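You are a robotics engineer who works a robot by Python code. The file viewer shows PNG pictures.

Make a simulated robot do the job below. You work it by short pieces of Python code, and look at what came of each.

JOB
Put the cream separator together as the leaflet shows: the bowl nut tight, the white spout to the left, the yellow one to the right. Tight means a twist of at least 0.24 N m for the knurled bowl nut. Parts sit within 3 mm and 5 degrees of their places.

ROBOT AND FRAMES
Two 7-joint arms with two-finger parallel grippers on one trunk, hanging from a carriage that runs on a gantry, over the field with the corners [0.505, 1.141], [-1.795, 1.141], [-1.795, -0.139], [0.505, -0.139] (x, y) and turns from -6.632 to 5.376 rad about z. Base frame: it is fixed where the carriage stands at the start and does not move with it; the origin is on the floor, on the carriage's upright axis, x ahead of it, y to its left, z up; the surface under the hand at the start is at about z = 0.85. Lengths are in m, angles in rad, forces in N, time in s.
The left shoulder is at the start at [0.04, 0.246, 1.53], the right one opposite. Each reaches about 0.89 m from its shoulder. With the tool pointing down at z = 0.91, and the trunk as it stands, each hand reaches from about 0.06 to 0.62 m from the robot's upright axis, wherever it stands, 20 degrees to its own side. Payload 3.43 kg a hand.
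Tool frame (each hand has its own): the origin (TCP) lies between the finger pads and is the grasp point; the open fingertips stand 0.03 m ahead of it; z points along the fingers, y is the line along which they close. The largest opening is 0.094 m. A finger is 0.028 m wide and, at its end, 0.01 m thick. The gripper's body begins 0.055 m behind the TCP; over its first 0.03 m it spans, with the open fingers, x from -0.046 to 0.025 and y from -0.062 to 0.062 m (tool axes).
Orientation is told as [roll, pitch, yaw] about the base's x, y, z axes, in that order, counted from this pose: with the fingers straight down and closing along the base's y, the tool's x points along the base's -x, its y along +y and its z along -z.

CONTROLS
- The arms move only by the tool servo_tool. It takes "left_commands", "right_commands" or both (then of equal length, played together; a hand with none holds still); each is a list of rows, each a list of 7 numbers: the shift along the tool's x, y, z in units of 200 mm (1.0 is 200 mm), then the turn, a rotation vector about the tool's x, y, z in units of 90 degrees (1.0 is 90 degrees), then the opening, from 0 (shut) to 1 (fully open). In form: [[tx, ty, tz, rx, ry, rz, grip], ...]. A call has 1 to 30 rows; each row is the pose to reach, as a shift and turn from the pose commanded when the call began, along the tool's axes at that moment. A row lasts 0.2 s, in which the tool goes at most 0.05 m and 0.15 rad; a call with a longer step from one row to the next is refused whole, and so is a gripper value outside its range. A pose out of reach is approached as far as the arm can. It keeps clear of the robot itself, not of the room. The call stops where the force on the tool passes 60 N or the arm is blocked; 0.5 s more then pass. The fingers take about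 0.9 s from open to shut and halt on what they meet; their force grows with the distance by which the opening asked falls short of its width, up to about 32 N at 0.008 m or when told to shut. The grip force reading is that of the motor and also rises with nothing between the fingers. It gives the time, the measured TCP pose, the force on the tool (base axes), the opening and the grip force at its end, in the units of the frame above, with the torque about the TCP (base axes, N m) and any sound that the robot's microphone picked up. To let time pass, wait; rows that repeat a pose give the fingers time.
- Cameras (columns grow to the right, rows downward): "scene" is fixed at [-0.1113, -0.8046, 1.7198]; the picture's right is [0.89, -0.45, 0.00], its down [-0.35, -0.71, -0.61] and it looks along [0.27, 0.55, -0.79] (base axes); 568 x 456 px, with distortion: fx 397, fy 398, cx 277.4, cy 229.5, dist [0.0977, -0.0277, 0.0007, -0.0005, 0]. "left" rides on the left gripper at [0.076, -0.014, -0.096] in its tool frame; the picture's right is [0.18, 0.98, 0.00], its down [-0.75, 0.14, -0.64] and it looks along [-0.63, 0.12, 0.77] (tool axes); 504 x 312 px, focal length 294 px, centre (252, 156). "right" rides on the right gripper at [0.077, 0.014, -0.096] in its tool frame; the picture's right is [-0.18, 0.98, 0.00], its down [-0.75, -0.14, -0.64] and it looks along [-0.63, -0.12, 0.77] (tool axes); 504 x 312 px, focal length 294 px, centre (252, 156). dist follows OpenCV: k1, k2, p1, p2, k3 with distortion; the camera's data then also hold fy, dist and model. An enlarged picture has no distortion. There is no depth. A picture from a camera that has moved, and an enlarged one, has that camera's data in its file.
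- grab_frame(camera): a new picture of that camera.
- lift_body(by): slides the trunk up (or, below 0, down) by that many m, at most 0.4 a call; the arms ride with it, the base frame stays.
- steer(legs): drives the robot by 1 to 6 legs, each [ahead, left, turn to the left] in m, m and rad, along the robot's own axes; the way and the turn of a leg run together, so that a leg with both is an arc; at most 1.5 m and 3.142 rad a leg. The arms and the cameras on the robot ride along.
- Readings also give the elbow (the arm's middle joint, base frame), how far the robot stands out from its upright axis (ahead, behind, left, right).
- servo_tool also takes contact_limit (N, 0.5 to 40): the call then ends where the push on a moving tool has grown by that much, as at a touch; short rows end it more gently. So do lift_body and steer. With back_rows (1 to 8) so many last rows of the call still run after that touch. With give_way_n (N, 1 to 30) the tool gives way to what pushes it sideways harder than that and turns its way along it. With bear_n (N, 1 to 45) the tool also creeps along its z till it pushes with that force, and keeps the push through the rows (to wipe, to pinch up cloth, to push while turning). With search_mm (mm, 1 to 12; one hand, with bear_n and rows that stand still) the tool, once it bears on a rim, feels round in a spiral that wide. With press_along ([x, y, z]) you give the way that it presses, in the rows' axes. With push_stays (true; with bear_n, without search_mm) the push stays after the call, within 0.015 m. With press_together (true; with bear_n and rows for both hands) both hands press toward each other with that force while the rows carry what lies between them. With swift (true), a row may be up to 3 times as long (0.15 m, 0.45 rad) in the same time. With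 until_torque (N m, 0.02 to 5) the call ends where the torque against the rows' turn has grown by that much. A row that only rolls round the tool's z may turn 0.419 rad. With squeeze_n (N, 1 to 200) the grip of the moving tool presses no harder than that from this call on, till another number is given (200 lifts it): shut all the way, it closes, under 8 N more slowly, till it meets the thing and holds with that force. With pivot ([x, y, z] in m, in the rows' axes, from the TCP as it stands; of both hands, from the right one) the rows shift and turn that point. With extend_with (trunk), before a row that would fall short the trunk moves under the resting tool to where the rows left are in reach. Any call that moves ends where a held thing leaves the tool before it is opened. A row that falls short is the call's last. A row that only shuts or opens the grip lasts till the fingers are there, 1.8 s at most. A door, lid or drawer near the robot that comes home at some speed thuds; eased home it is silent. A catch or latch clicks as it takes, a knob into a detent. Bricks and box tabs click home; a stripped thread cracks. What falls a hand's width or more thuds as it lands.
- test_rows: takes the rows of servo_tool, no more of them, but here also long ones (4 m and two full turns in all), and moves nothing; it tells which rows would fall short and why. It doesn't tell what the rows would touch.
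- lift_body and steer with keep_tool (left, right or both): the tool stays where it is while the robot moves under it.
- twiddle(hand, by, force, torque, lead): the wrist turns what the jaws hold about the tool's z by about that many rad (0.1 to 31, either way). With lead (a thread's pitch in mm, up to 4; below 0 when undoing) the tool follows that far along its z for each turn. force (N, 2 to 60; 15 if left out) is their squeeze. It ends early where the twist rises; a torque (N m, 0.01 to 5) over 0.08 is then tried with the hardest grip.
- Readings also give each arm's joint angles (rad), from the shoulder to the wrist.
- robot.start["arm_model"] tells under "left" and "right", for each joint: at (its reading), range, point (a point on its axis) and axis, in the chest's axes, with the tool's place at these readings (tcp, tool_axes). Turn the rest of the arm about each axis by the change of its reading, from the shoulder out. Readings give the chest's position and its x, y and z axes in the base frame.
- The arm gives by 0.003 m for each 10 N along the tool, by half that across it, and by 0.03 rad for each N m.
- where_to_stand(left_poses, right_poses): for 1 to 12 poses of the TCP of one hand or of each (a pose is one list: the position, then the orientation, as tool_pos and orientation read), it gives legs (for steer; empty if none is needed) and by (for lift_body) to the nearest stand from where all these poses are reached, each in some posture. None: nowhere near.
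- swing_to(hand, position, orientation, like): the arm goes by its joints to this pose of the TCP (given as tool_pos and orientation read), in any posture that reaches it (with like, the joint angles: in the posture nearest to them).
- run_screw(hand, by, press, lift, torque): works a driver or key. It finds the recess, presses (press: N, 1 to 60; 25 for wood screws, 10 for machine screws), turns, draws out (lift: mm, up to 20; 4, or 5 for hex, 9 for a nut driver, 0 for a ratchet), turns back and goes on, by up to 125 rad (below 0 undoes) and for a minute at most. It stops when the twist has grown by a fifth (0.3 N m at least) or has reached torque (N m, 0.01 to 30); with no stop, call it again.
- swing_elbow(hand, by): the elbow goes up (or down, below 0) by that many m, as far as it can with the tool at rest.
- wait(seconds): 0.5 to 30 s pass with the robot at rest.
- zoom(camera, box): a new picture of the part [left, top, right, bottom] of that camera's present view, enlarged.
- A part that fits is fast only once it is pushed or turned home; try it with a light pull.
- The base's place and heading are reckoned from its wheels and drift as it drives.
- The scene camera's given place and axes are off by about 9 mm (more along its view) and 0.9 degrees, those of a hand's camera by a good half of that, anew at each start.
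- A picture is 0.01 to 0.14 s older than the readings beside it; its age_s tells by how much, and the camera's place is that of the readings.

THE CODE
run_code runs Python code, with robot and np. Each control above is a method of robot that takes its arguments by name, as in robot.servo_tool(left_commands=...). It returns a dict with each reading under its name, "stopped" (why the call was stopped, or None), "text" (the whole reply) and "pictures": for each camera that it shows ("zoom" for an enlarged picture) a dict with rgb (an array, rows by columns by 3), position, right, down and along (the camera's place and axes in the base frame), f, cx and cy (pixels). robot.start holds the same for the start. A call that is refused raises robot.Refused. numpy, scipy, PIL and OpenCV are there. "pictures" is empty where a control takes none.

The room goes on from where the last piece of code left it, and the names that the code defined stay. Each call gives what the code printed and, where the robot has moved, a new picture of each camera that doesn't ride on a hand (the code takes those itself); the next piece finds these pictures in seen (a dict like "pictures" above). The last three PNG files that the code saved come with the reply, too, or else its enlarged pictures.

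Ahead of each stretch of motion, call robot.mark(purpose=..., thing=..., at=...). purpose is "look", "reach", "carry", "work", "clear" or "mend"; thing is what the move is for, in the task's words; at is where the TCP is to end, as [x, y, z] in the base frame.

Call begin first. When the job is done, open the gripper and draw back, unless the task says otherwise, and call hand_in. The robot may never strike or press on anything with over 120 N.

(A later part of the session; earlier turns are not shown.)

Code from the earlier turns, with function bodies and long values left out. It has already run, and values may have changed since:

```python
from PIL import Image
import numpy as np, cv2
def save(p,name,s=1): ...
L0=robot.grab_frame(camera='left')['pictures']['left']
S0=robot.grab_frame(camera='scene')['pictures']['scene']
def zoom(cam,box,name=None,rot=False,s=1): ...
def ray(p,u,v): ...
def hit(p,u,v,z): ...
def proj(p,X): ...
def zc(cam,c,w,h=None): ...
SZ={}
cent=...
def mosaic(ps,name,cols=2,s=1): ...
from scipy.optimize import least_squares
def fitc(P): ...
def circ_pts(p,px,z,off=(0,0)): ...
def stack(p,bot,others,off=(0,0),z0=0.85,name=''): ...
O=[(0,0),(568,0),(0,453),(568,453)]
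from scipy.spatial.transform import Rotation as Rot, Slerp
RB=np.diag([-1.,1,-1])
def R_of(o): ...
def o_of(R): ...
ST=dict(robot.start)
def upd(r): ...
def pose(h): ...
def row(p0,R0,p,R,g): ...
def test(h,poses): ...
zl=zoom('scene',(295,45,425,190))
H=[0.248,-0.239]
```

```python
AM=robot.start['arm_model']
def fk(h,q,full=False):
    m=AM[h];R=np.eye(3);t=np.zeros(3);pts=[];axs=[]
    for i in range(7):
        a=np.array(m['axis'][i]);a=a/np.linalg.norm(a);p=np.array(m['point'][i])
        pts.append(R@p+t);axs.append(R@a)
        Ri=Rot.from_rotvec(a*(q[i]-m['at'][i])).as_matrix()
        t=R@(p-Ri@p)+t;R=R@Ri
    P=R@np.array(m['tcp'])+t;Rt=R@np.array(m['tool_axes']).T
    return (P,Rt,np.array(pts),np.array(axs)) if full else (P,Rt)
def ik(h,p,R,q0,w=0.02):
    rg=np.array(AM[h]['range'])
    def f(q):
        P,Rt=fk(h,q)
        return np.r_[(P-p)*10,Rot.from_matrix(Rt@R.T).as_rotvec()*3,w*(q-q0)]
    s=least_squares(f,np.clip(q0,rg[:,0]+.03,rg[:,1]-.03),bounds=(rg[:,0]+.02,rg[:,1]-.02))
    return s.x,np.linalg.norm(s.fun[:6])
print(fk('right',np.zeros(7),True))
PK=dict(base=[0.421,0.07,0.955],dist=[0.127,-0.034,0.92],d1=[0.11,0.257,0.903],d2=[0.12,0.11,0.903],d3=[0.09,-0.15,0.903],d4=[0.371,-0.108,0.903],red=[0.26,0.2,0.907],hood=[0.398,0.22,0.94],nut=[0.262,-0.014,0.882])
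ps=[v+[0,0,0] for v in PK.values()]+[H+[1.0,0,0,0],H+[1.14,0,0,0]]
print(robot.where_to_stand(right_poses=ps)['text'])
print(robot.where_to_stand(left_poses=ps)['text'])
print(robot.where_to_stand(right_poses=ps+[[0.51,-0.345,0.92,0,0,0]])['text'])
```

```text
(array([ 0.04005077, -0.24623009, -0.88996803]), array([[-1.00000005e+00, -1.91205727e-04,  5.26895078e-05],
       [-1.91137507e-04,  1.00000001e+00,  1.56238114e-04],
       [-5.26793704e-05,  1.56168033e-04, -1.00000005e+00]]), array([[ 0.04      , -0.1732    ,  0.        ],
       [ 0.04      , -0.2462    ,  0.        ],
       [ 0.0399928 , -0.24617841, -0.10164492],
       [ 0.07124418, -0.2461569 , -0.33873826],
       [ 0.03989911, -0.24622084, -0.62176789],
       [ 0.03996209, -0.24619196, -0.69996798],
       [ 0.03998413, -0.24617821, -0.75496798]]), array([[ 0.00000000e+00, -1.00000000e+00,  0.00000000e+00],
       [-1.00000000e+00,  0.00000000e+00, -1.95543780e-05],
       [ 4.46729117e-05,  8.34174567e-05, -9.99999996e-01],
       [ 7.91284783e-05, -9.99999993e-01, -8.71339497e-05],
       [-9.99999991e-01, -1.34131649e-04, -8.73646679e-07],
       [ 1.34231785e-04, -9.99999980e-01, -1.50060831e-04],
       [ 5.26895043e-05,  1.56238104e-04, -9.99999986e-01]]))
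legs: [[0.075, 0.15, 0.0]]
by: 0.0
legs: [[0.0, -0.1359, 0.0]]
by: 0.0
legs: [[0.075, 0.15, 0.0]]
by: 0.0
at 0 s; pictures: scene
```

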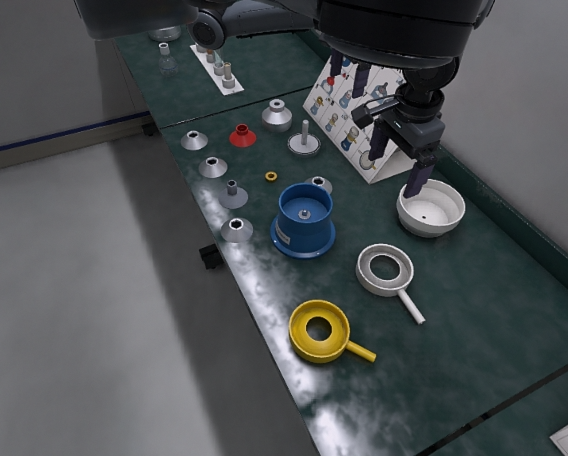

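```python
from scipy.interpolate import CubicSpline, PchipInterpolator
def path(p0,R0,wps,vmax=0.04,wmax=0.12,nmin=3,blend=0.04,n=None):
    """wps: list of (pos,R). Rounded-corner path with eased speed. Returns list of (p,R,s)"""
    P=[np.array(p0,float)]+[np.array(w[0],float) for w in wps]
    Rs=[R0]+[w[1] for w in wps]
    seg=[max(np.linalg.norm(P[i+1]-P[i])/vmax,Rot.from_matrix(Rs[i].T@Rs[i+1]).magnitude()/wmax,1e-6) for i in range(len(P)-1)]
    T=np.r_[0,np.cumsum(seg)];tot=T[-1]
    sl=Slerp(T,Rot.from_matrix(np.array(Rs)))
    P=np.array(P)
    def lin(t): return np.array([np.interp(t,T,P[:,k]) for k in range(3)])
    def at(t):
        for i in range(1,len(T)-1):
            b=min(blend/vmax,seg[i-1]/2,seg[i]/2)
            if abs(t-T[i])<b:
                u=(t-T[i]+b)/(2*b)
                return (1-u)**2*lin(T[i]-b)+2*u*(1-u)*P[i]+u*u*lin(T[i]+b)
        return lin(t)
    N=n or max(nmin,int(np.ceil(tot))+3)
    k=np.arange(1,N+1)-0.5
    v=np.minimum(1,np.minimum(k/2.5,(N-k)/3.5)+0.05)
    s=np.cumsum(v)/v.sum()
    return [(at(x*tot),sl(min(x*tot,tot)).as_matrix(),x) for x in s]
GR={'left':1.0,'right':1.0}
def mkrows(h,wps,g=None,g_by=0.7,**kw):
    p0,R0=pose(h)
    W=[(w[0],R_of([0,0,w[1]]) if np.isscalar(w[1]) else w[1]) for w in wps]
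    pts=path(p0,R0,W,**kw)
    g0=GR[h];g1=g0 if g is None else g
    return [row(p0,R0,p,R,g0+(g1-g0)*min(1,s/g_by)) for p,R,s in pts]
def brief(r,h='right'):
    print('t',r.get('clock'),'stop:',r.get('stopped'),'|',h,r.get(h+'_tool_pos'),r.get(h+'_orientation'),'F',r.get(h+'_force'),'M',r.get(h+'_moment'),'gap',r.get(h+'_finger_gap'),'gf',r.get(h+'_grasp_force'))
    ex=[l for l in r['text'].split('\n') if not l.startswith(('left_','right_','clock','trunk','robot x','stands','chest'))]
    if ex: print('   ',ex)
def servo(h,rows,**kw):
    r=robot.servo_tool(**{h+'_commands':rows},**kw);upd(r);GR[h]=rows[-1][6];brief(r,h);return r
def go(h,wps,g=None,sk={},**kw):
    rows=mkrows(h,wps,g,**kw);assert len(rows)<=30,len(rows)
    return servo(h,rows,**sk)
def tst(h,wps,**kw):
    rows=mkrows(h,wps,**kw)
    return len(rows),robot.test_rows(**{h+'_commands':rows})['text']
print(tst('left',[([0.44,0.05,1.23],0)]))
print(tst('left',[([0.44,0.05,1.23],0),([0.42,0.3,1.22],0),([0.30,0.48,1.22],0)]))
print(tst('left',[([0.46,0.05,1.21],0),([0.46,0.3,1.2],0),([0.36,0.48,1.15],0)]))
print(tst('left',[([0.46,0.1,1.15],0),([0.46,0.3,1.15],0),([0.36,0.48,1.15],0)]))
z=zoom('scene',(80,0,300,130),'z1.png',s=2)
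print(hit(S0,167,72,0.85),hit(S0,165,38,0.85),hit(S0,229,88,0.85))
```

```text
(7, 'left hand would fall short: row 2, 3, 4, 5, 6, 7 (row 2: joint 6 at its end (1 is at the shoulder); short by 0.009 m and 0.0 rad; another posture of the arm reaches the last pose; with extend_with the robot looks for a place from which the rows are in reach)')
(18, 'left hand would fall short: row 2, 3, 4, 5, 6, 7, 8, 9, 10, 11, 12, 13, 14, 15, 16, 17, 18 (row 2: joint 6 at its end (1 is at the shoulder); short by 0.017 m and 0.0 rad; another posture of the arm reaches the last pose; with extend_with the robot looks for a place from which the rows are in reach)')
(18, 'left hand would fall short: row 2, 3, 4, 5, 6, 7, 8, 9, 10, 11, 12, 13, 14, 15, 16, 17, 18 (row 2: joint 6 at its end (1 is at the shoulder); short by 0.011 m and 0.0 rad; another posture of the arm reaches the last pose; with extend_with the robot looks for a place from which the rows are in reach)')
(18, 'left hand would fall short: row 4, 5, 6, 7, 8, 9, 10, 11, 12, 13, 14, 15, 16, 17, 18 (row 4: joint 6 at its end (1 is at the shoulder); short by 0.012 m and 0.0 rad; another posture of the arm reaches the last pose; with extend_with the robot looks for a place from which the rows are in reach)')
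[0.15207756 0.71542542 0.85      ] [0.22546124 0.98816    0.85      ] [0.33203841 0.49974739 0.85      ]
at 0 s; pictures: scene, z1.png
```

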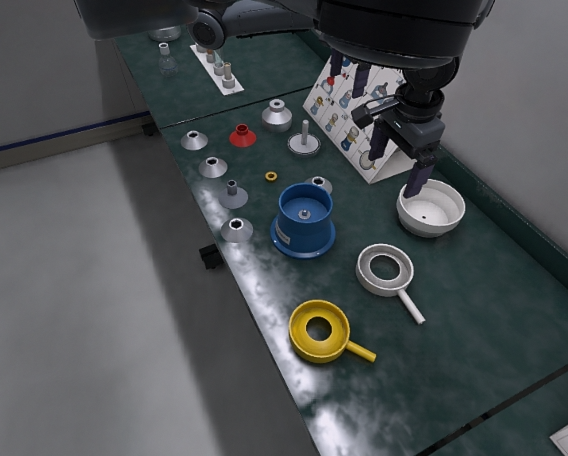

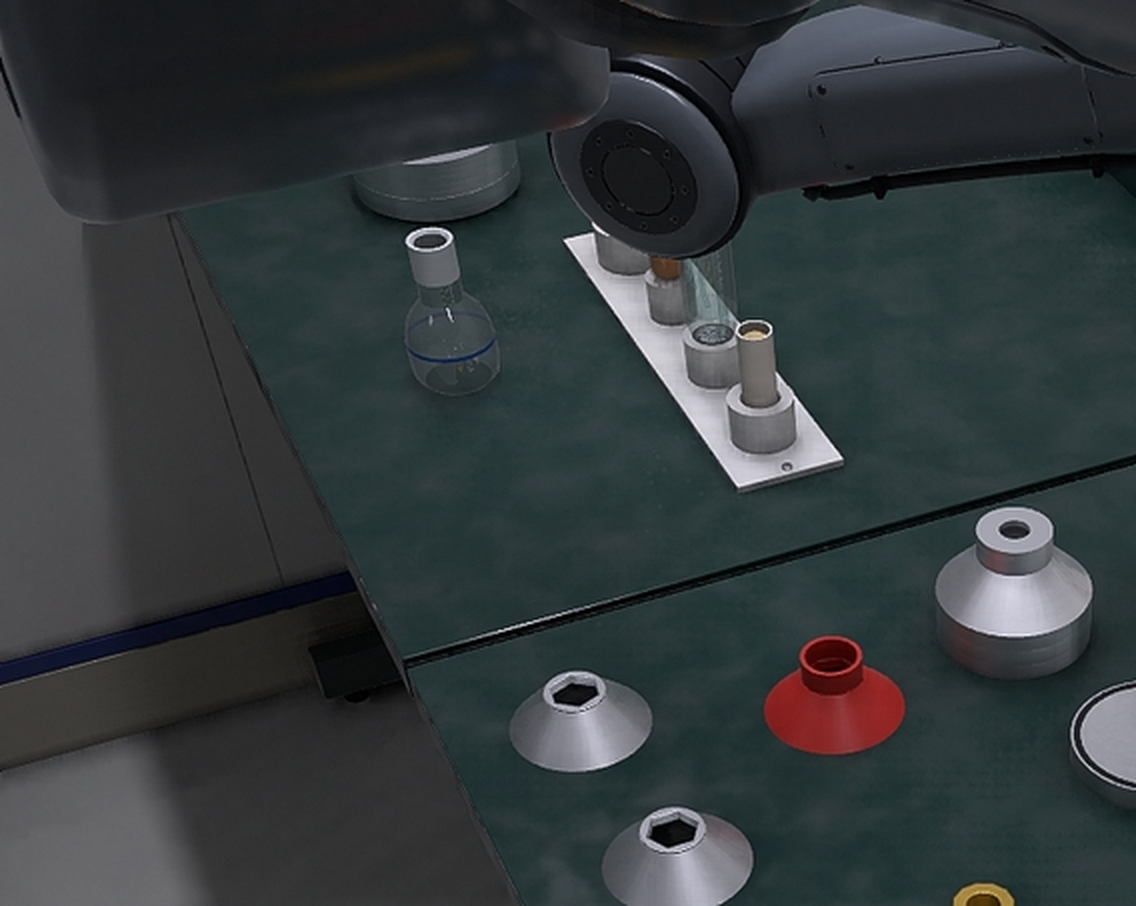

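```python
w1=([0.45,0.05,1.22],R_of([0,-0.30,0]))
w2=([0.36,0.36,1.32],R_of([0,-1.1,0]))
print(tst('left',[w1]))
print(tst('left',[w1,w2]))
print(tst('left',[w1,([0.40,0.36,1.30],R_of([0,-1.1,0]))]))
print(tst('left',[w1,([0.36,0.40,1.30],R_of([0,-1.3,0]))]))
q=np.array(ST['left_joint angles'])
for p,R,s in path(*pose('left'),[w1,w2]):
    q,e=ik('left',p-np.array([0,0,1.53]),R,q)
    print(p.round(3),q.round(2),round(e,3),(fk('left',q,True)[2][3]+[0,0,1.53]).round(3))
```

```text
(7, 'every row is in reach')
(15, 'left hand would fall short: row 9, 10, 11, 12, 13, 14, 15 (row 9: joint 4 at its end (1 is at the shoulder); short by 0.007 m and 0.017 rad; the last pose is in reach with the trunk moved by -0.35 m; with extend_with the robot looks for a place from which the rows are in reach)')
(15, 'left hand would fall short: row 11, 12, 13, 14, 15 (row 11: joint 4, 5 at its end (1 is at the shoulder); short by 0.024 m and 0.052 rad; the last pose is in reach with the trunk moved by 0.05 m; with extend_with the robot looks for a place from which the rows are in reach)')
(16, 'left hand would fall short: row 10, 11, 12, 13, 14, 15, 16 (row 10: joint 4 at its end (1 is at the shoulder); short by 0.035 m and 0.105 rad; another posture of the arm reaches the last pose; with extend_with the robot looks for a place from which the rows are in reach)')
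[ 0.459 -0.047  1.159] [ 0.41 -0.17 -0.71  1.56  0.33 -1.98  0.41] 0.0 [0.192 0.17  1.235]
[ 0.457 -0.026  1.172] [ 0.39 -0.1  -0.72  1.67  0.32 -1.99  0.42] 0.0 [0.188 0.191 1.229]
[0.454 0.006 1.192] [ 0.34 -0.03 -0.68  1.83  0.2  -1.99  0.5 ] 0.001 [0.175 0.216 1.219]
[0.451 0.037 1.211] [ 0.31  0.06 -0.67  1.97  0.19 -1.98  0.5 ] 0.0 [0.167 0.246 1.214]
[0.444 0.07  1.226] [ 0.27  0.15 -0.65  2.1   0.18 -1.95  0.49] 0.0 [0.154 0.278 1.211]
[0.434 0.105 1.238] [ 0.21  0.24 -0.61  2.23  0.18 -1.9   0.48] 0.0 [0.134 0.311 1.209]
[0.424 0.139 1.249] [ 0.13  0.33 -0.56  2.35  0.19 -1.84  0.46] 0.0 [0.108 0.342 1.211]
[0.414 0.173 1.26 ] [ 0.02  0.41 -0.48  2.45  0.22 -1.74  0.4 ] 0.0 [0.075 0.368 1.214]
[0.404 0.208 1.271] [ 0.76  0.91 -1.48  2.49  1.45 -1.7   0.07] 0.055 [0.202 0.495 1.364]
[0.394 0.242 1.282] [ 0.27  0.81 -0.92  2.49  1.45 -1.57 -0.31] 0.277 [0.125 0.474 1.293]
[0.384 0.276 1.293] [-0.06  0.13 -0.23  2.49  1.45 -1.48 -1.21] 0.437 [0.05  0.283 1.192]
[0.374 0.311 1.304] [ 0.08 -0.34  0.27  2.49  1.45 -1.61 -1.88] 0.512 [0.097 0.141 1.211]
[0.367 0.337 1.313] [ 0.17 -0.38  0.5   2.49  1.45 -1.78 -2.04] 0.507 [0.123 0.136 1.219]
[0.362 0.353 1.318] [ 0.21 -0.36  0.61  2.49  1.45 -1.88 -2.1 ] 0.48 [0.132 0.144 1.219]
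[0.36 0.36 1.32] [ 0.22 -0.35  0.64  2.49  1.45 -1.92 -2.11] 0.465 [0.135 0.148 1.219]
at 0 s; pictures: scene
```

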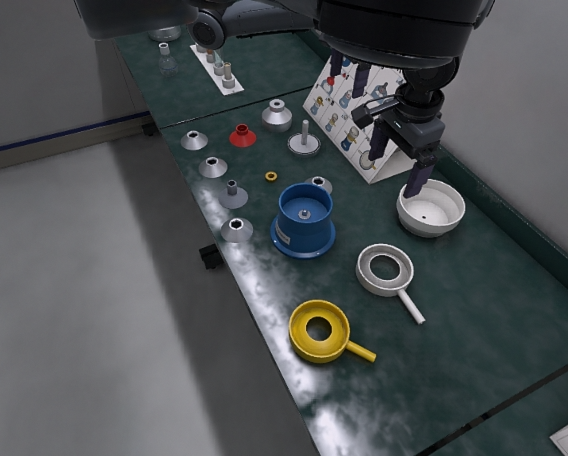

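```python
robot.mark(purpose='clear',thing='left hand out of the work area, past the leaflet',at=[0.45,0.05,1.22])
go('left',[w1])
L1=robot.grab_frame(camera='left')['pictures']['left']
Image.fromarray(L1['rgb']).rotate(180).resize((1008,624),Image.LANCZOS).save('L1.png')
```

```text
t 1.9 stop: None | left [0.4511, 0.0493, 1.2209] [0.003, -0.297, -0.002] F [-0.6, 0.5, -0.1] M [-0.01, -0.04, 0.01] gap 0.0938 gf 0.2
    ["left joints allow a turn about the tool's z of: [0.0, -2.618]"]
at 2 s; pictures: scene, L1.png
```

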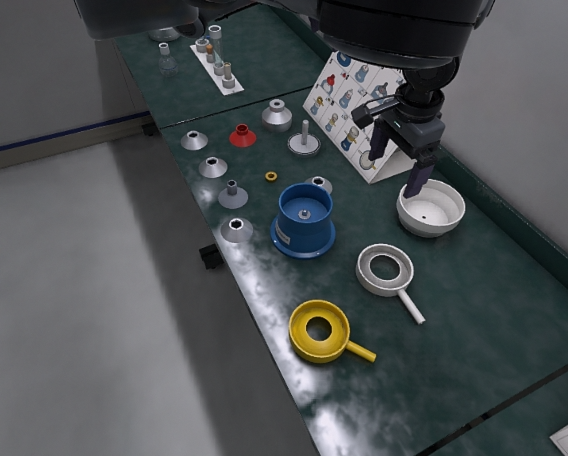

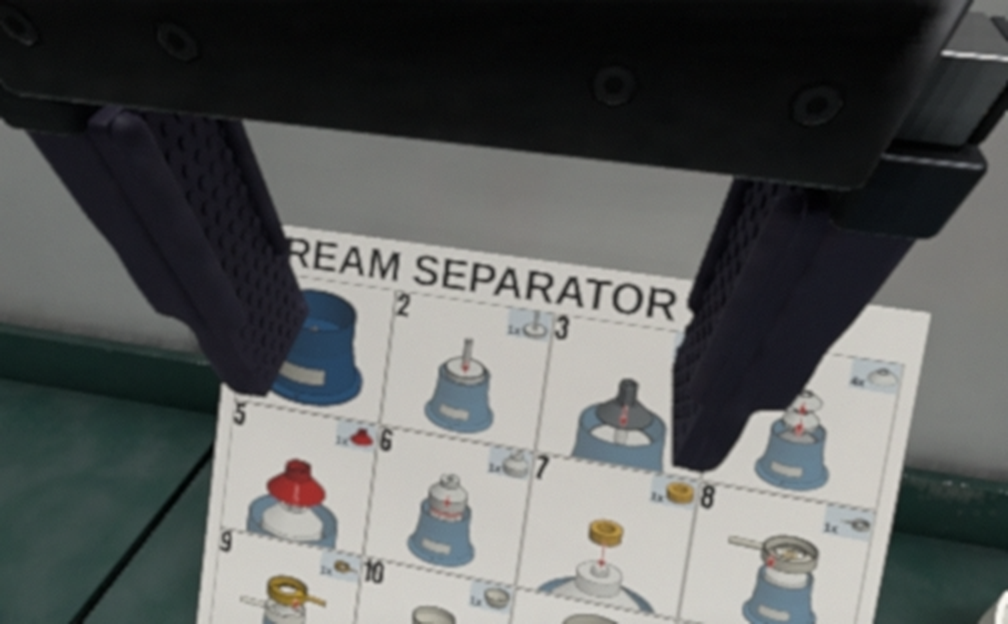

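```python
a=zoom('left',(40,55,160,145));b=zoom('left',(150,60,320,170));c=zoom('left',(230,20,400,125));d=zoom('left',(50,0,260,90))
mosaic([x['rgb'][::-1,::-1] for x in(a,b,c,d)],'m1.png',s=1.2)
z=zoom('scene',(140,0,270,100),'z1.png',s=2)
z=zoom('scene',(295,45,425,190),'z2.png',s=2)
```

```text
at 2 s; pictures: m1.png, z1.png, z2.png
```

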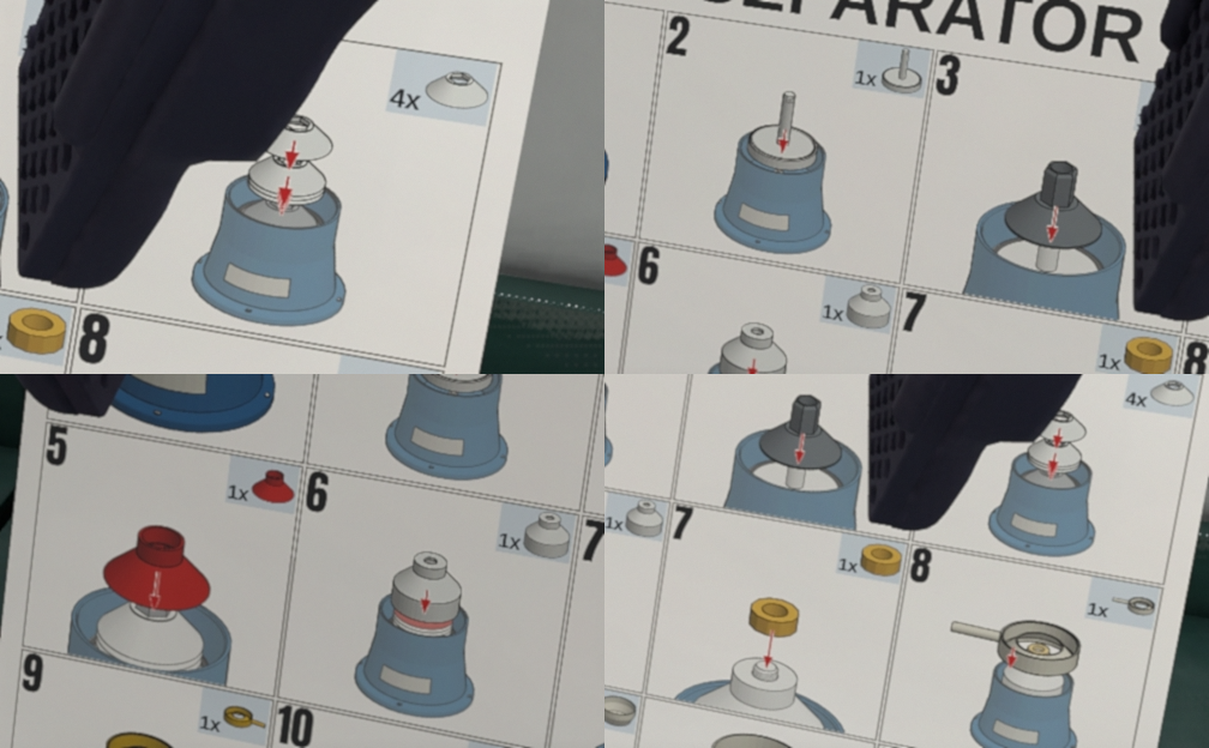

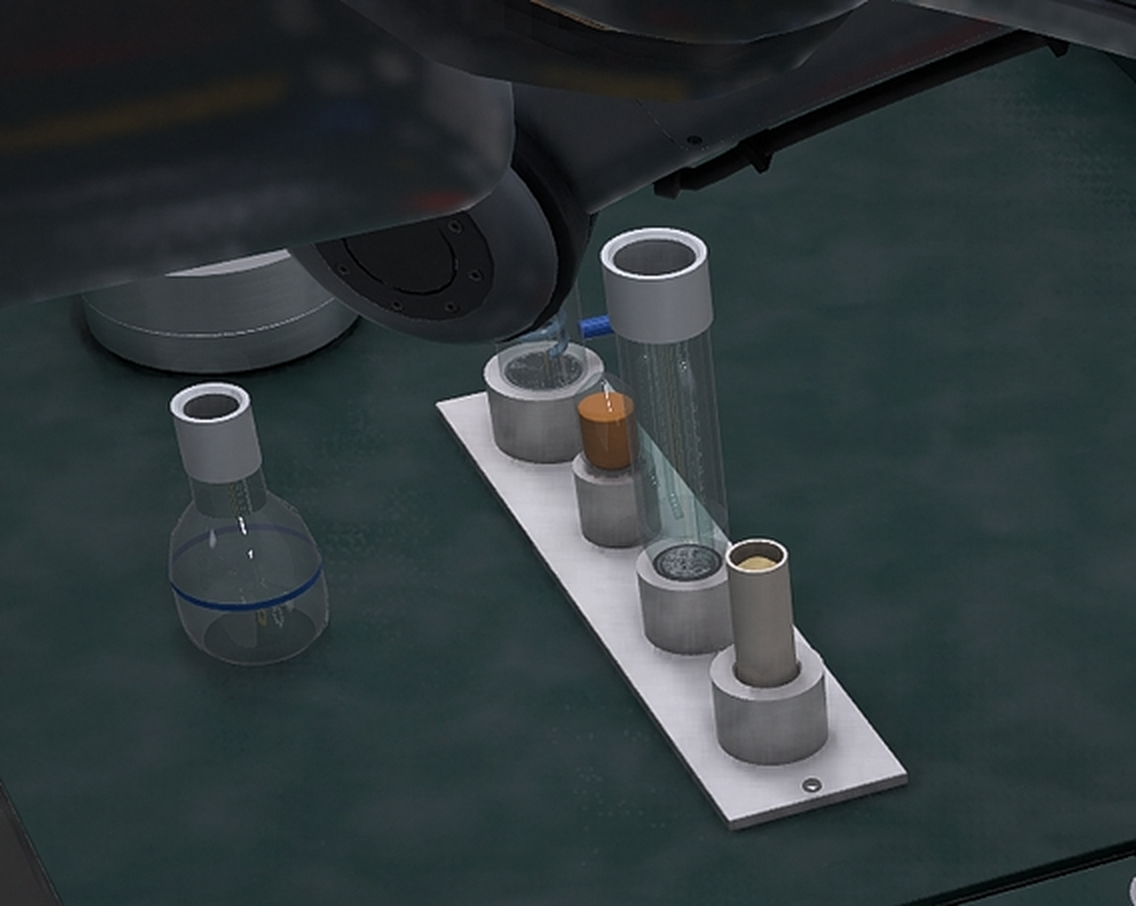

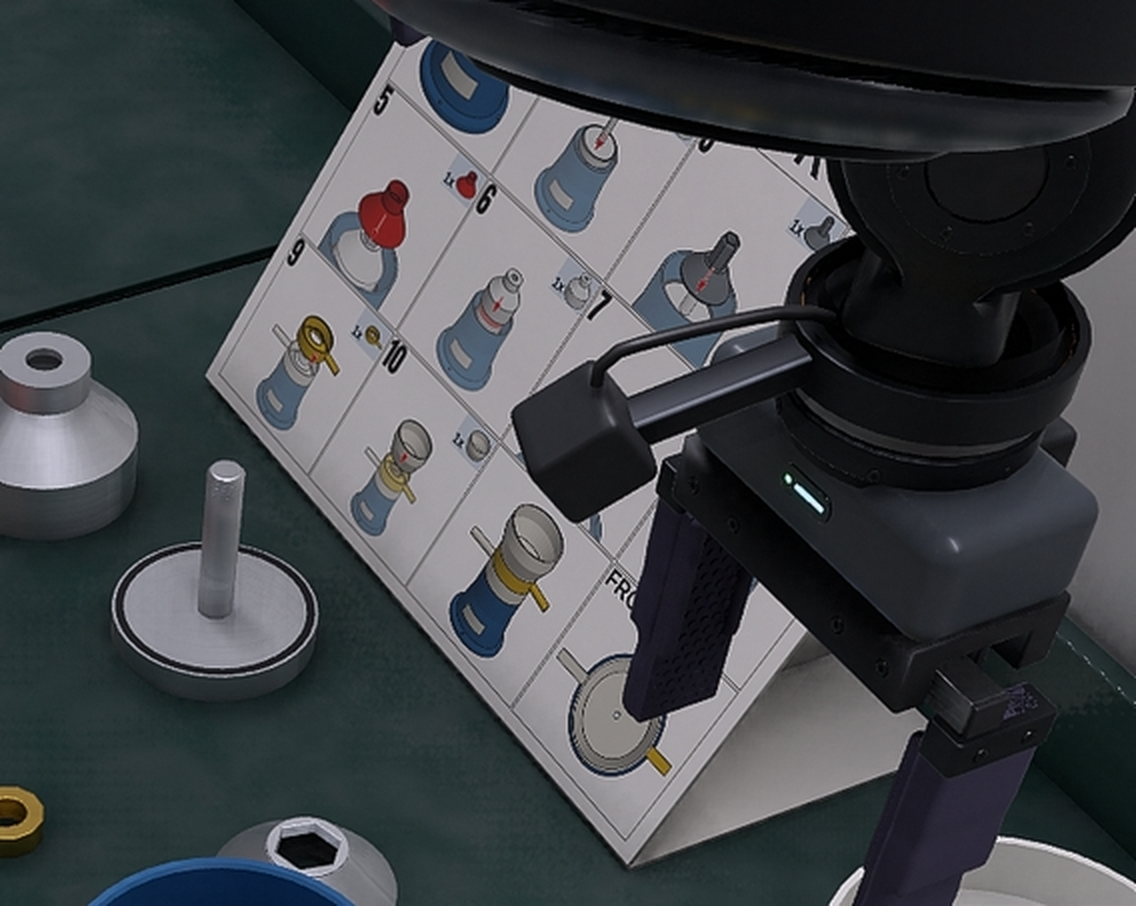

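```python
for w in [([0.50,0.33,1.27],R_of([0,-0.9,0])),([0.48,0.36,1.25],R_of([0,-0.9,0])),([0.50,0.36,1.27],R_of([0,-1.1,0]))]:
    print(tst('left',[w]))
    q=np.array(ST['left_joint angles'])
    for p,R,s in path(*pose('left'),[w]):
        q,e=ik('left',p-np.array([0,0,1.53]),R,q)
    print(p.round(3),q.round(2),round(e,3),(fk('left',q,True)[2]+[0,0,1.53]).round(3)[3:])
# housing yaw hints
hc=np.array([0.2483,-0.2393])
for nm,uv,z in [('bolt1',(147,330),0.862),('bolt2',(360,390),0.862),('labR',(218,347),0.873),('labRt',(221,314),0.895)]:
    P=hit(SZ['house'],*uv,z)[:2]-hc;print(nm,np.linalg.norm(P).round(4),np.degrees(np.arctan2(P[1],P[0])).round(1))
# rectify the leaflet from L0
src=np.float32([[323,56],[918,172],[492,98],[638,127]])/2
```

```text
(11, "left hand would fall short: row 9, 10, 11 (row 9: the arm would meet the robot's body; short by 0.018 m and 0.035 rad; another posture of the arm reaches the last pose; with extend_with the robot looks for a place from which the rows are in reach)")
[0.5  0.33 1.27] [ 0.33 -0.38  0.33  2.21  1.41 -1.44 -1.89] 0.004 [[0.173 0.129 1.239]
 [0.358 0.256 1.414]
 [0.351 0.33  1.389]
 [0.394 0.33  1.354]]
(11, "left hand would fall short: row 8, 9, 10, 11 (row 8: the arm would meet the robot's body; short by 0.016 m and 0.035 rad; another posture of the arm reaches the last pose; with extend_with the robot looks for a place from which the rows are in reach)")
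[0.48 0.36 1.25] [ 0.36 -0.38  0.48  2.21  1.45 -1.52 -2.05] 0.033 [[0.178 0.133 1.24 ]
 [0.351 0.292 1.401]
 [0.331 0.361 1.371]
 [0.374 0.361 1.337]]
(11, "left hand would fall short: row 7 (row 7: the arm would meet the robot's body; short by 0.005 m and 0.017 rad; another posture of the arm reaches the last pose; with extend_with the robot looks for a place from which the rows are in reach)")
[0.5  0.36 1.27] [ 0.15 -0.27  0.8   2.21 -1.15 -1.02  0.39] 0.0 [[0.11  0.176 1.204]
 [0.266 0.385 1.32 ]
 [0.331 0.36  1.356]
 [0.38  0.36  1.331]]
bolt1 0.0848 -179.6
bolt2 0.0865 -90.7
labR 0.0689 -149.7
labRt 0.0637 -151.5
at 2 s; pictures: scene
```

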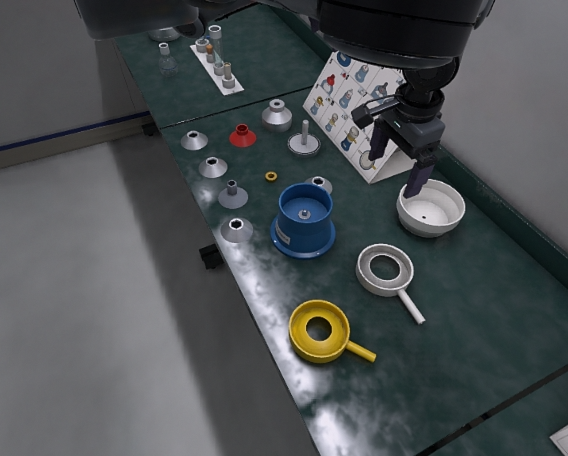

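```python
q0=np.array(ST['left_joint angles']);print(q0)
for qp in ([0.3,0.25,0.0,1.9,0.1,-1.3,0.3],[0.3,0.3,-0.1,2.0,0.1,-1.6,0.4]):
    qp=np.array(qp)
    for s in np.linspace(0,1,5):
        P,R,pts,_=fk('left',q0+(qp-q0)*s,True)
        print((P+[0,0,1.53]).round(3),o_of(R).round(2),(pts[3]+[0,0,1.53]).round(3))
    print(tst('left',[(P+[0,0,1.53],R)]))
```

```text
[ 0.344  0.127 -0.726  2.018  0.311 -1.986  0.438]
[0.45  0.049 1.221] [ 0.  -0.3 -0. ] [0.176 0.269 1.219]
[0.515 0.11  1.234] [-0.04 -0.45  0.1 ] [0.176 0.283 1.22 ]
[0.567 0.184 1.251] [-0.07 -0.61  0.21] [0.174 0.299 1.222]
[0.604 0.268 1.273] [-0.09 -0.77  0.32] [0.171 0.314 1.223]
[0.624 0.36  1.3  ] [-0.11 -0.93  0.42] [0.167 0.33  1.226]
(13, 'every row is in reach')
[0.45  0.049 1.221] [ 0.  -0.3 -0. ] [0.176 0.269 1.219]
[0.497 0.109 1.232] [-0.01 -0.4   0.1 ] [0.175 0.287 1.22 ]
[0.535 0.176 1.248] [-0.02 -0.51  0.2 ] [0.173 0.306 1.222]
[0.562 0.249 1.268] [-0.02 -0.62  0.29] [0.17  0.325 1.225]
[0.579 0.326 1.293] [-0.02 -0.74  0.39] [0.166 0.343 1.229]
(11, 'every row is in reach')
at 2 s; pictures: scene
```

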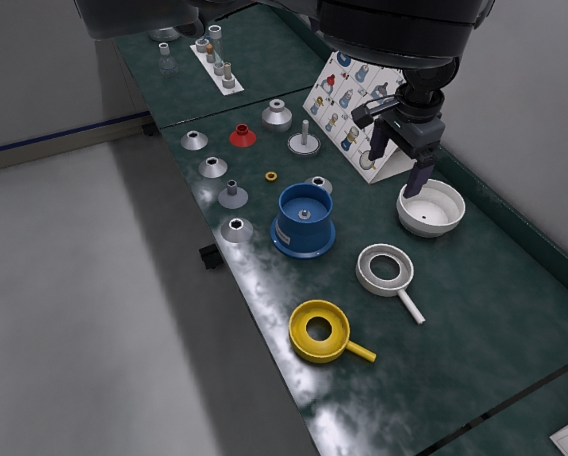

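```python
w=([0.565,0.33,1.285],R_of([-0.02,-0.72,0.42]))
n,t=tst('left',[w]);print(t)
if t.startswith('every'):
    robot.mark(purpose='clear',thing='left hand out of the work area',at=w[0])
    go('left',[w])
def emu(stand,poses,dz=0,th=0):
    p0,R0=pose('right')
    Rz=Rot.from_euler('z',-th).as_matrix()
    rows=[row(p0,R0,Rz@(np.array(p)-[stand[0],stand[1],dz]),R_of([0,0,y-th]),1) for p,y in poses]
    return robot.test_rows(right_commands=rows)['text'][:150]
for stand in [(0,0.2),(-0.08,0.2),(-0.05,0.25),(0.05,0.2)]:
    print('==',stand)
    for k,p in PK.items():
        t=emu(stand,[(H+[1.15],0),(p[:2]+[1.08],0),(p,0),(p[:2]+[1.08],0),(H+[1.13],0),(H+[1.0],0)])
        if not t.startswith('every'): print(k,t)
```

```text
every row is in reach
t 4.5 stop: None | left [0.5622, 0.3299, 1.2843] [-0.021, -0.717, 0.422] F [-0.6, 0.6, 0.7] M [0.05, 0.01, -0.04] gap 0.0938 gf 0.0
    ["left joints allow a turn about the tool's z of: [4.363, -3.316]"]
== (0, 0.2)
d1 right hand would fall short: row 2, 3, 4, 5 (row 2: joint 4, 5 at its end (1 is at the shoulder); short by 0.32 m and 0.0 rad; another posture of the 
d2 right hand would fall short: row 2, 3, 4, 5 (row 2: joint 4, 5 at its end (1 is at the shoulder); short by 0.166 m and 0.0 rad; another posture of the
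red right hand would fall short: row 2, 3, 4, 5 (row 2: joint 5, 7 at its end (1 is at the shoulder); short by 0.203 m and 0.0 rad; another posture of the
== (-0.08, 0.2)
base right hand would fall short: row 2, 3, 4, 5, 6 (row 2: joint 1, 2 at its end (1 is at the shoulder); short by 0.19 m and 0.0 rad; another posture of t
dist right hand would fall short: row 2, 3, 4, 5, 6 (row 2: joint 1, 2 at its end (1 is at the shoulder); short by 0.075 m and 0.0 rad; another posture of 
d1 right hand would fall short: row 2, 3, 4, 5, 6 (row 2: joint 1, 2 at its end (1 is at the shoulder); short by 0.325 m and 0.0 rad; another posture of 
d2 right hand would fall short: row 2, 3, 4, 5, 6 (row 2: joint 1, 2 at its end (1 is at the shoulder); short by 0.19 m and 0.0 rad; another posture of t
d3 right hand would fall short: row 3, 4, 6 (row 3: joint 1 at its end (1 is at the shoulder); short by 0.176 m and 0.0 rad; another posture of the arm r
d4 right hand would fall short: row 2, 3, 4, 6 (row 2: joint 1, 2 at its end (1 is at the shoulder); short by 0.05 m and 0.0 rad; another posture of the 
red right hand would fall short: row 2, 3, 4, 5, 6 (row 2: joint 1, 2 at its end (1 is at the shoulder); short by 0.26 m and 0.0 rad; another posture of t
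hood right hand would fall short: row 2, 3, 4, 5, 6 (row 2: joint 1, 2 at its end (1 is at the shoulder); short by 0.306 m and 0.0 rad; another posture of 
nut right hand would fall short: row 2, 3, 4, 5, 6 (row 2: joint 1, 2 at its end (1 is at the shoulder); short by 0.076 m and 0.0 rad; another posture of 
== (-0.05, 0.25)
d1 right hand would fall short: row 2, 3, 4, 5 (row 2: joint 5, 7 at its end (1 is at the shoulder); short by 0.237 m and 0.0 rad; another posture of the
d2 right hand would fall short: row 2, 3, 4, 5 (row 2: joint 5, 7 at its end (1 is at the shoulder); short by 0.082 m and 0.0 rad; another posture of the
red right hand would fall short: row 2, 4, 5 (row 2: joint 5, 7 at its end (1 is at the shoulder); short by 0.086 m and 0.0 rad; another posture of the ar
== (0.05, 0.2)
dist right hand would fall short: row 2, 3, 4, 5 (row 2: joint 4 at its end (1 is at the shoulder); short by 0.161 m and 0.0 rad; another posture of the ar
d1 right hand would fall short: row 2, 3, 4, 5 (row 2: joint 4 at its end (1 is at the shoulder); short by 0.446 m and 0.0 rad; another posture of the ar
d2 right hand would fall short: row 2, 3, 5, 6 (row 2: joint 4 at its end (1 is at the shoulder); short by 0.303 m and 0.0 rad; another posture of the ar
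red right hand would fall short: row 2, 3, 4, 5 (row 2: joint 4, 5, 7 at its end (1 is at the shoulder); short by 0.233 m and 0.0 rad; another posture of 
hood right hand would fall short: row 2, 4, 5 (row 2: joint 5, 7 at its end (1 is at the shoulder); short by 0.208 m and 0.0 rad; another posture of the ar
at 5 s; pictures: scene
```

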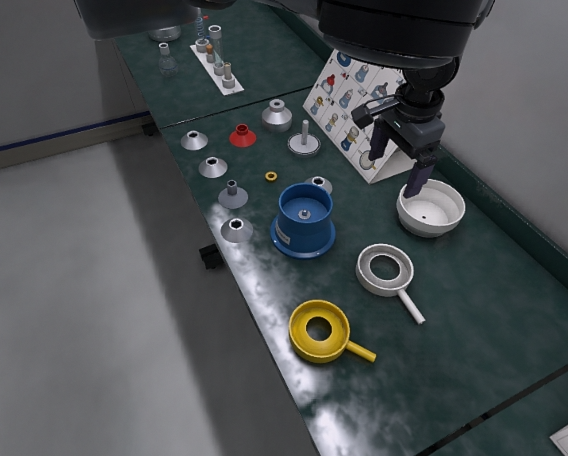

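```python
import time
from scipy.optimize import minimize
def rotm(a,t):
    K=np.array([[0,-a[2],a[1]],[a[2],0,-a[0]],[-a[1],a[0],0]]);return np.eye(3)+np.sin(t)*K+(1-np.cos(t))*K@K
# zero-pose model of right arm
_,_,ZP,ZA=fk('right',np.zeros(7),True);ZA=np.round(ZA);ZP=np.array([[.04,-.1732,0],[.04,-.2462,0],[.04,-.2462,-.1016],[.0712,-.2462,-.3387],[.04,-.2462,-.6218],[.04,-.2462,-.70],[.04,-.2462,-.755]])
def fkr(q):
    R=np.eye(3);t=np.zeros(3);pts=[];axs=[]
    for i in range(7):
        pts.append(R@ZP[i]+t);axs.append(R@ZA[i]);Ri=rotm(ZA[i],q[i]);t=R@(ZP[i]-Ri@ZP[i])+t;R=R@Ri
    return R@np.array([.04,-.2462,-.89])+t,R@RB,np.array(pts),np.array(axs)
RG=np.array(AM['right']['range'])
def solve(p,R,q,iters=60):
    q=q.copy()
    for it in range(iters):
        P,Rt,pts,ax=fkr(q)
        e=np.r_[p-P,0.3*Rot.from_matrix(R@Rt.T).as_rotvec()]
        J=np.r_[np.cross(ax,P-pts).T,0.3*ax.T]
        lo=q-RG[:,0];hi=RG[:,1]-q
        g=np.exp(-lo/0.25)-np.exp(-hi/0.25)
        Jp=J.T@np.linalg.inv(J@J.T+1e-4*np.eye(6))
        dq=Jp@e+0.25*(np.eye(7)-Jp@J)@g
        n=np.abs(dq).max()
        if n>0.25:dq*=0.25/n
        q=np.clip(q+dq,RG[:,0],RG[:,1])
        if n<1e-3:break
    return q,np.linalg.norm(e)
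print(fkr(np.array(ST['right_joint angles']))[0])
T=dict(PK);T['H0']=H+[1.0];T['H1']=H+[1.13];T['white']=[0.369,-0.38,0.9];T['yellow']=[0.141,-0.45,0.9];T['tank']=[0.50,-0.345,0.925]
qn=np.array([0,0.5,0,1.6,-0.3,-1.2,0.3])
t0=time.time()
for stand in [(-0.15,0.25,0),(-0.15,0.2,0),(-0.1,0.25,0),(-0.1,0.3,0),(-0.2,0.25,0),(-0.1,0.2,0.08),(-0.05,0.25,0.08),(-0.15,0.25,-0.06)]:
    out=[]
    for k,p in T.items():
        q,e=solve(np.array(p)-[stand[0],stand[1],1.53+stand[2]],RB,qn)
        m=np.minimum(q-RG[:,0],RG[:,1]-q)
        out.append(f"{k}:{'X' if e>0.003 else ''}{m.min():.2f}j{m.argmin()+1}")
    print(stand,' '.join(out))
print(time.time()-t0)
```

```text
[ 0.31367714 -0.4245199  -0.30199898]
(-0.15, 0.25, 0) base:0.42j2 dist:0.49j2 d1:0.51j2 d2:0.62j2 d3:0.53j2 d4:0.62j2 red:0.40j2 hood:0.24j2 nut:0.56j2 H0:0.37j6 H1:0.02j6 white:X0.04j4 yellow:0.56j4 tank:X0.07j4
(-0.15, 0.2, 0) base:0.37j2 dist:0.53j2 d1:0.42j2 d2:0.60j2 d3:0.57j2 d4:0.57j2 red:0.34j2 hood:0.10j2 nut:0.53j2 H0:0.35j6 H1:0.00j6 white:X0.07j4 yellow:0.74j5 tank:X0.07j4
(-0.1, 0.25, 0) base:0.42j2 dist:0.57j2 d1:0.59j2 d2:0.71j6 d3:0.53j5 d4:0.60j2 red:0.45j2 hood:0.30j2 nut:0.57j2 H0:0.35j6 H1:0.00j6 white:X0.25j4 yellow:0.68j4 tank:X0.07j4
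(-0.1, 0.3, 0) base:0.46j2 dist:0.51j2 d1:0.65j6 d2:0.69j4 d3:0.46j5 d4:0.65j2 red:0.48j2 hood:0.35j2 nut:0.58j2 H0:0.36j6 H1:0.01j6 white:X0.27j4 yellow:0.37j4 tank:X0.06j4
(-0.2, 0.25, 0) base:0.32j4 dist:0.47j2 d1:0.44j2 d2:0.55j2 d3:0.52j2 d4:0.40j4 red:0.36j2 hood:X0.13j2 nut:0.55j2 H0:0.41j6 H1:0.06j6 white:X0.05j4 yellow:0.33j4 tank:X0.07j4
(-0.1, 0.2, 0.08) base:0.38j2 dist:0.75j2 d1:0.41j2 d2:0.66j2 d3:0.66j1 d4:0.58j2 red:0.36j2 hood:X0.08j2 nut:0.60j2 H0:0.52j2 H1:0.21j6 white:X0.05j4 yellow:0.48j4 tank:X0.07j4
(-0.05, 0.25, 0.08) base:0.49j2 dist:0.63j1 d1:0.57j2 d2:0.78j2 d3:0.54j1 d4:0.66j2 red:0.50j2 hood:0.33j2 nut:0.68j2 H0:0.50j2 H1:0.21j6 white:X0.00j4 yellow:X0.14j4 tank:X0.07j4
(-0.15, 0.25, -0.06) base:0.37j2 dist:0.30j2 d1:0.45j6 d2:0.50j6 d3:0.18j2 d4:0.56j2 red:0.37j2 hood:0.24j2 nut:0.44j2 H0:0.20j6 H1:X0.00j6 white:X0.25j4 yellow:0.69j6 tank:X0.07j4
3.9561009407043457
at 5 s; pictures: none, as the robot has not moved
```

```python
def emu2(stand,poses,th=0):
    p0,R0=pose('right')
    Rz=Rot.from_euler('z',-th).as_matrix()
    rows=[row(p0,R0,Rz@(np.array(p)-np.array(stand)),R_of([0,0,y-th]),1) for p,y in poses]
    return robot.test_rows(right_commands=rows)['text']
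def cyc(p,y=0,zh=1.11):
    m=(np.array(p[:2])*0.45+np.array(H)*0.55).tolist()
    return [(m+[1.07],y/2),(p[:2]+[1.0],y),(p,y),(p[:2]+[1.0],y),(m+[zh-0.01],y/2),(H+[zh],0),(H+[1.0],0),(H+[1.09],0)]
t0=time.time()
for stand in [(-0.1,0.25,0.09),(-0.05,0.3,0.09),(-0.1,0.3,0.05),(0,0.3,0.09),(-0.05,0.2,0.09)]:
    bad=[]
    for k in ('d1','d2','hood','d3','base'):
        t=emu2(stand,[(H+[1.12],0),(H+[1.0],0),(H+[1.09],0)]+cyc(PK[k],zh=1.13 if k=='hood' else 1.1))
        if not t.startswith('every'): bad.append(k+':'+t[29:110])
    print(stand,bad,round(time.time()-t0,1))
```

```text
(-0.1, 0.25, 0.09) ['d1:row 1, 2, 3, 4, 5, 6, 7, 8, 9, 10, 11 (row 1: joint 1 at its end (1 is at the sho', 'd2:row 1, 2, 3, 4, 5, 6, 7, 8, 9, 10, 11 (row 1: joint 1 at its end (1 is at the sho', 'hood:row 1, 2, 3, 4, 5, 6, 7, 8, 9, 10, 11 (row 1: joint 1 at its end (1 is at the sho', 'd3:row 1, 2, 3, 4, 5, 6, 7, 8, 9, 10, 11 (row 1: joint 1 at its end (1 is at the sho', 'base:row 1, 2, 3, 4, 5, 6, 7, 8, 9, 10, 11 (row 1: joint 1 at its end (1 is at the sho'] 2.3
(-0.05, 0.3, 0.09) [] 4.4
(-0.1, 0.3, 0.05) ['d1:row 2, 3, 4, 5, 6, 7, 8, 9, 10, 11 (row 2: joint 1 at its end (1 is at the should', 'd2:row 2, 3, 4, 5, 6, 7, 8, 9, 10, 11 (row 2: joint 1 at its end (1 is at the should', 'hood:row 2, 3, 4, 5, 6, 7, 8, 9, 10, 11 (row 2: joint 1 at its end (1 is at the should', 'd3:row 2, 3, 4, 5, 6, 7, 8, 10, 11 (row 2: joint 1 at its end (1 is at the shoulder)', 'base:row 2, 3, 4, 5, 6, 7, 8, 9, 10, 11 (row 2: joint 1 at its end (1 is at the should'] 6.7
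(0, 0.3, 0.09) [] 7.9
(-0.05, 0.2, 0.09) ['d1:row 1, 2, 3, 4, 5, 6, 7, 8, 9, 10, 11 (row 1: joint 1 at its end (1 is at the sho', 'd2:row 1, 2, 3, 4, 5, 6, 7, 8, 9, 10, 11 (row 1: joint 1 at its end (1 is at the sho', 'hood:row 1, 2, 3, 4, 5, 6, 7, 8, 9, 10, 11 (row 1: joint 1 at its end (1 is at the sho', 'd3:row 1, 2, 3, 4, 5, 6, 7, 8, 9, 10, 11 (row 1: joint 1 at its end (1 is at the sho', 'base:row 1, 2, 3, 4, 5, 6, 7, 8, 9, 10, 11 (row 1: joint 1 at its end (1 is at the sho'] 10.4
at 5 s; pictures: scene
```

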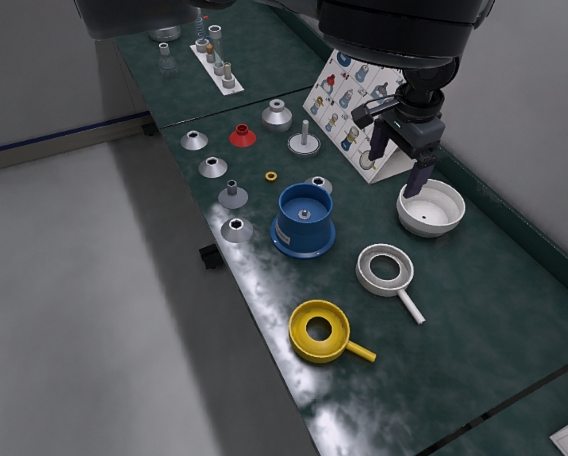

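```python
qo=np.array([-0.2,1.0,0.5,1.7,-0.9,-0.4,1.0])
T=dict(H0=H+[1.0],H1=H+[1.135]);T.update(PK);T.update({k+'^':v[:2]+[1.02] for k,v in PK.items() if k in('d1','d2','dist','d3','base','hood')})
for stand in [(-0.05,0.3,0.09),(-0.05,0.25,0.09),(-0.02,0.27,0.06)]:
    print(stand)
    for k,p in T.items():
        q,e=solve(np.array(p)-[stand[0],stand[1],1.53+stand[2]],RB,qo)
        m=np.minimum(q-RG[:,0],RG[:,1]-q)
        print('  ',k,q.round(2),'X' if e>0.003 else '',round(m.min(),2),'elbow',fkr(q)[2][3].round(2))
```

```text
(-0.05, 0.3, 0.09)
   H0 [-0.05  1.01 -0.43  1.25 -0.95 -0.4   1.24]  0.52 elbow [ 0.06 -0.53 -0.19]
   H1 [-0.03  1.45 -0.57  1.7  -0.99 -0.2   1.68]  0.48 elbow [ 0.06 -0.58 -0.06]
   base [ 0.39  0.27 -0.48  0.88 -0.79 -0.98  1.07]  0.67 elbow [ 0.19 -0.32 -0.29]
   dist [-0.47  0.6  -0.3   1.56 -0.54 -0.82  0.98]  0.68 elbow [-0.06 -0.43 -0.27]
   d1 [-0.16  0.26 -1.02  1.39  0.   -1.09  1.04]  0.66 elbow [ 0.   -0.31 -0.33]
   d2 [-0.34  0.46 -0.65  1.54 -0.23 -0.98  0.96]  0.81 elbow [-0.04 -0.38 -0.3 ]
   d3 [-0.56  0.61 -0.04  1.36 -0.6  -0.6   0.77]  0.6 elbow [-0.08 -0.44 -0.25]
   d4 [ 0.34  0.42 -0.29  0.63 -0.68 -0.74  0.66]  0.6 elbow [ 0.17 -0.38 -0.29]
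   red [ 0.09  0.24 -0.78  1.2  -0.47 -1.05  1.2 ]  0.64 elbow [ 0.09 -0.3  -0.33]
   hood [ 0.44  0.06 -0.71  0.78 -0.62 -1.    1.19]  0.46 elbow [ 0.21 -0.24 -0.3 ]
   nut [-0.02  0.46 -0.43  1.12 -0.6  -0.81  0.94]  0.86 elbow [ 0.06 -0.38 -0.31]
   base^ [ 0.36  0.3  -0.36  1.11 -1.11 -1.13  1.33]  0.35 elbow [ 0.18 -0.34 -0.3 ]
   dist^ [-0.51  0.89 -0.34  1.92 -0.82 -0.85  1.5 ]  0.59 elbow [-0.04 -0.5  -0.21]
   d1^ [-0.13  0.39 -0.98  1.82 -0.61 -1.39  1.63]  0.62 elbow [ 0.02 -0.35 -0.32]
   d2^ [-0.41  0.59 -0.54  1.96 -0.72 -1.2   1.44]  0.55 elbow [-0.05 -0.42 -0.28]
   d3^ [-0.81  0.69  0.23  1.8  -0.91 -0.72  1.07]  0.34 elbow [-0.12 -0.47 -0.2 ]
   hood^ [ 0.34  0.08 -0.5   1.13 -0.92 -1.29  1.35]  0.48 elbow [ 0.18 -0.26 -0.31]
(-0.05, 0.25, 0.09)
   H0 [-0.06  0.99 -0.46  1.39 -0.95 -0.48  1.35]  0.52 elbow [ 0.06 -0.52 -0.2 ]
   H1 [ 0.09  1.41 -0.68  1.82 -1.02 -0.29  1.8 ]  0.44 elbow [ 0.07 -0.58 -0.07]
   base [ 0.42  0.2  -0.55  0.86 -0.76 -1.    1.13]  0.6 elbow [ 0.2 -0.3 -0.3]
   dist [-0.43  0.57 -0.41  1.59 -0.46 -0.89  1.  ]  0.72 elbow [-0.06 -0.42 -0.28]
   d1 [-0.08  0.16 -1.12  1.29  0.   -1.11  1.13]  0.56 elbow [ 0.03 -0.27 -0.34]
   d2 [-0.28  0.4  -0.78  1.51 -0.14 -1.03  0.98]  0.8 elbow [-0.03 -0.36 -0.31]
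   d3 [-0.56  0.59 -0.14  1.45 -0.53 -0.68  0.82]  0.59 elbow [-0.09 -0.43 -0.26]
   d4 [ 0.32  0.41 -0.43  0.74 -0.71 -0.75  0.85]  0.7 elbow [ 0.17 -0.37 -0.29]
   red [ 0.14  0.15 -0.87  1.12 -0.44 -1.06  1.25]  0.55 elbow [ 0.11 -0.27 -0.33]
   hood [ 0.47 -0.06 -0.74  0.67 -0.52 -1.    1.15]  0.34 elbow [ 0.21 -0.21 -0.29]
   nut [-0.01  0.41 -0.51  1.16 -0.56 -0.86  0.99]  0.81 elbow [ 0.06 -0.37 -0.32]
   base^ [ 0.35  0.2  -0.35  1.12 -1.03 -1.23  1.28]  0.44 elbow [ 0.18 -0.3  -0.3 ]
   dist^ [-0.46  0.78 -0.39  1.95 -0.84 -0.98  1.51]  0.56 elbow [-0.05 -0.48 -0.24]
   d1^ [-0.05  0.28 -1.07  1.72 -0.61 -1.42  1.7 ]  0.58 elbow [ 0.04 -0.31 -0.33]
   d2^ [-0.32  0.53 -0.68  1.93 -0.65 -1.28  1.46]  0.58 elbow [-0.03 -0.4  -0.29]
   d3^ [-0.8   0.73  0.08  1.89 -0.83 -0.78  1.17]  0.35 elbow [-0.12 -0.47 -0.2 ]
   hood^ [ 0.41  0.01 -0.61  1.04 -0.88 -1.26  1.42]  0.41 elbow [ 0.2  -0.23 -0.3 ]
(-0.02, 0.27, 0.06)
   H0 [-0.19  1.15 -0.45  1.53 -0.9  -0.39  1.45]  0.57 elbow [ 0.04 -0.55 -0.15]
   H1 [-0.75  1.37  0.25  1.9  -1.13 -0.3   1.73]  0.34 elbow [ 0.02 -0.58 -0.07]
   base [ 0.28  0.27 -0.43  1.13 -0.93 -1.12  1.24]  0.54 elbow [ 0.16 -0.32 -0.31]
   dist [-0.57  0.65 -0.35  1.74 -0.49 -0.88  1.06]  0.58 elbow [-0.08 -0.44 -0.25]
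   d1 [-0.14  0.28 -1.16  1.49  0.05 -1.18  1.13]  0.68 elbow [ 0.01 -0.31 -0.33]
   d2 [-0.38  0.5  -0.76  1.68 -0.13 -1.06  0.99]  0.77 elbow [-0.05 -0.39 -0.29]
   d3 [-0.72  0.55  0.05  1.57 -0.59 -0.69  0.75]  0.43 elbow [-0.13 -0.43 -0.24]
   d4 [ 0.17  0.52 -0.35  1.01 -0.84 -0.8   0.99]  0.62 elbow [ 0.12 -0.4  -0.29]
   red [ 0.03  0.25 -0.82  1.37 -0.5  -1.16  1.3 ]  0.65 elbow [ 0.07 -0.31 -0.33]
   hood [ 0.37  0.08 -0.74  1.01 -0.76 -1.12  1.4 ]  0.49 elbow [ 0.18 -0.25 -0.31]
   nut [-0.14  0.49 -0.43  1.36 -0.64 -0.91  1.07]  0.82 elbow [ 0.03 -0.4  -0.31]
   base^ [ 0.83  0.57 -1.38  1.35 -1.16 -0.53  2.17]  0.3 elbow [ 0.27 -0.4  -0.2 ]
   dist^ [-0.55  0.96 -0.4   2.08 -0.8  -0.92  1.63]  0.43 elbow [-0.04 -0.52 -0.19]
   d1^ [-0.15  0.36 -1.06  1.89 -0.59 -1.5   1.68]  0.51 elbow [ 0.01 -0.34 -0.33]
   d2^ [-0.42  0.61 -0.63  2.08 -0.74 -1.3   1.56]  0.44 elbow [-0.05 -0.43 -0.27]
   d3^ [-0.9   0.47  0.4   1.97 -1.03 -0.85  0.99]  0.26 elbow [-0.17 -0.41 -0.21]
   hood^ [ 0.22 -0.   -0.41  1.31 -0.95 -1.47  1.35]  0.4 elbow [ 0.14 -0.23 -0.32]
at 5 s; pictures: none, as the robot has not moved
```

```python
def hz(c,w,cam='right'):
    p=zc(cam,c,w);p['tp'],p['tR']=pose(cam);p['gap']=ST[cam+'_finger_gap'];p['cam']=cam;return p
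upd(robot.grab_frame(camera='right'))
RZ0=dict(fl=hz((145,135),100),fr=hz((390,100),100),white=hz((230,45),170),tank=hz((330,140),160),d4=hz((465,25),80))
mosaic([RZ0[k] for k in('fl','fr','white','tank')],'m1.png',s=1.2)
```

```text
Traceback (most recent call last):
  File "code18", line 5, in <module>
    RZ0=dict(fl=hz((145,135),100),fr=hz((390,100),100),white=hz((230,45),170),tank=hz((330,140),160),d4=hz((465,25),80))
                                                             ~~^^^^^^^^^^^^^^
  File "code18", line 3, in hz
    p=zc(cam,c,w);p['tp'],p['tR']=pose(cam);p['gap']=ST[cam+'_finger_gap'];p['cam']=cam;return p
  File "code4", line 14, in zc
    return zoom(cam,(c[0]-w/2,c[1]-h/2,c[0]+w/2,c[1]+h/2))
  File "code2", line 3, in zoom
    p=robot.zoom(camera=cam,box=list(box))['pictures']['zoom']
      ~~~~~~~~~~^^^^^^^^^^^^^^^^^^^^^^^^^^
Refused: -7.61904761904762 is not a number from 0 to 312
at 5 s; pictures: 134_zoom.png, 135_zoom.png
```

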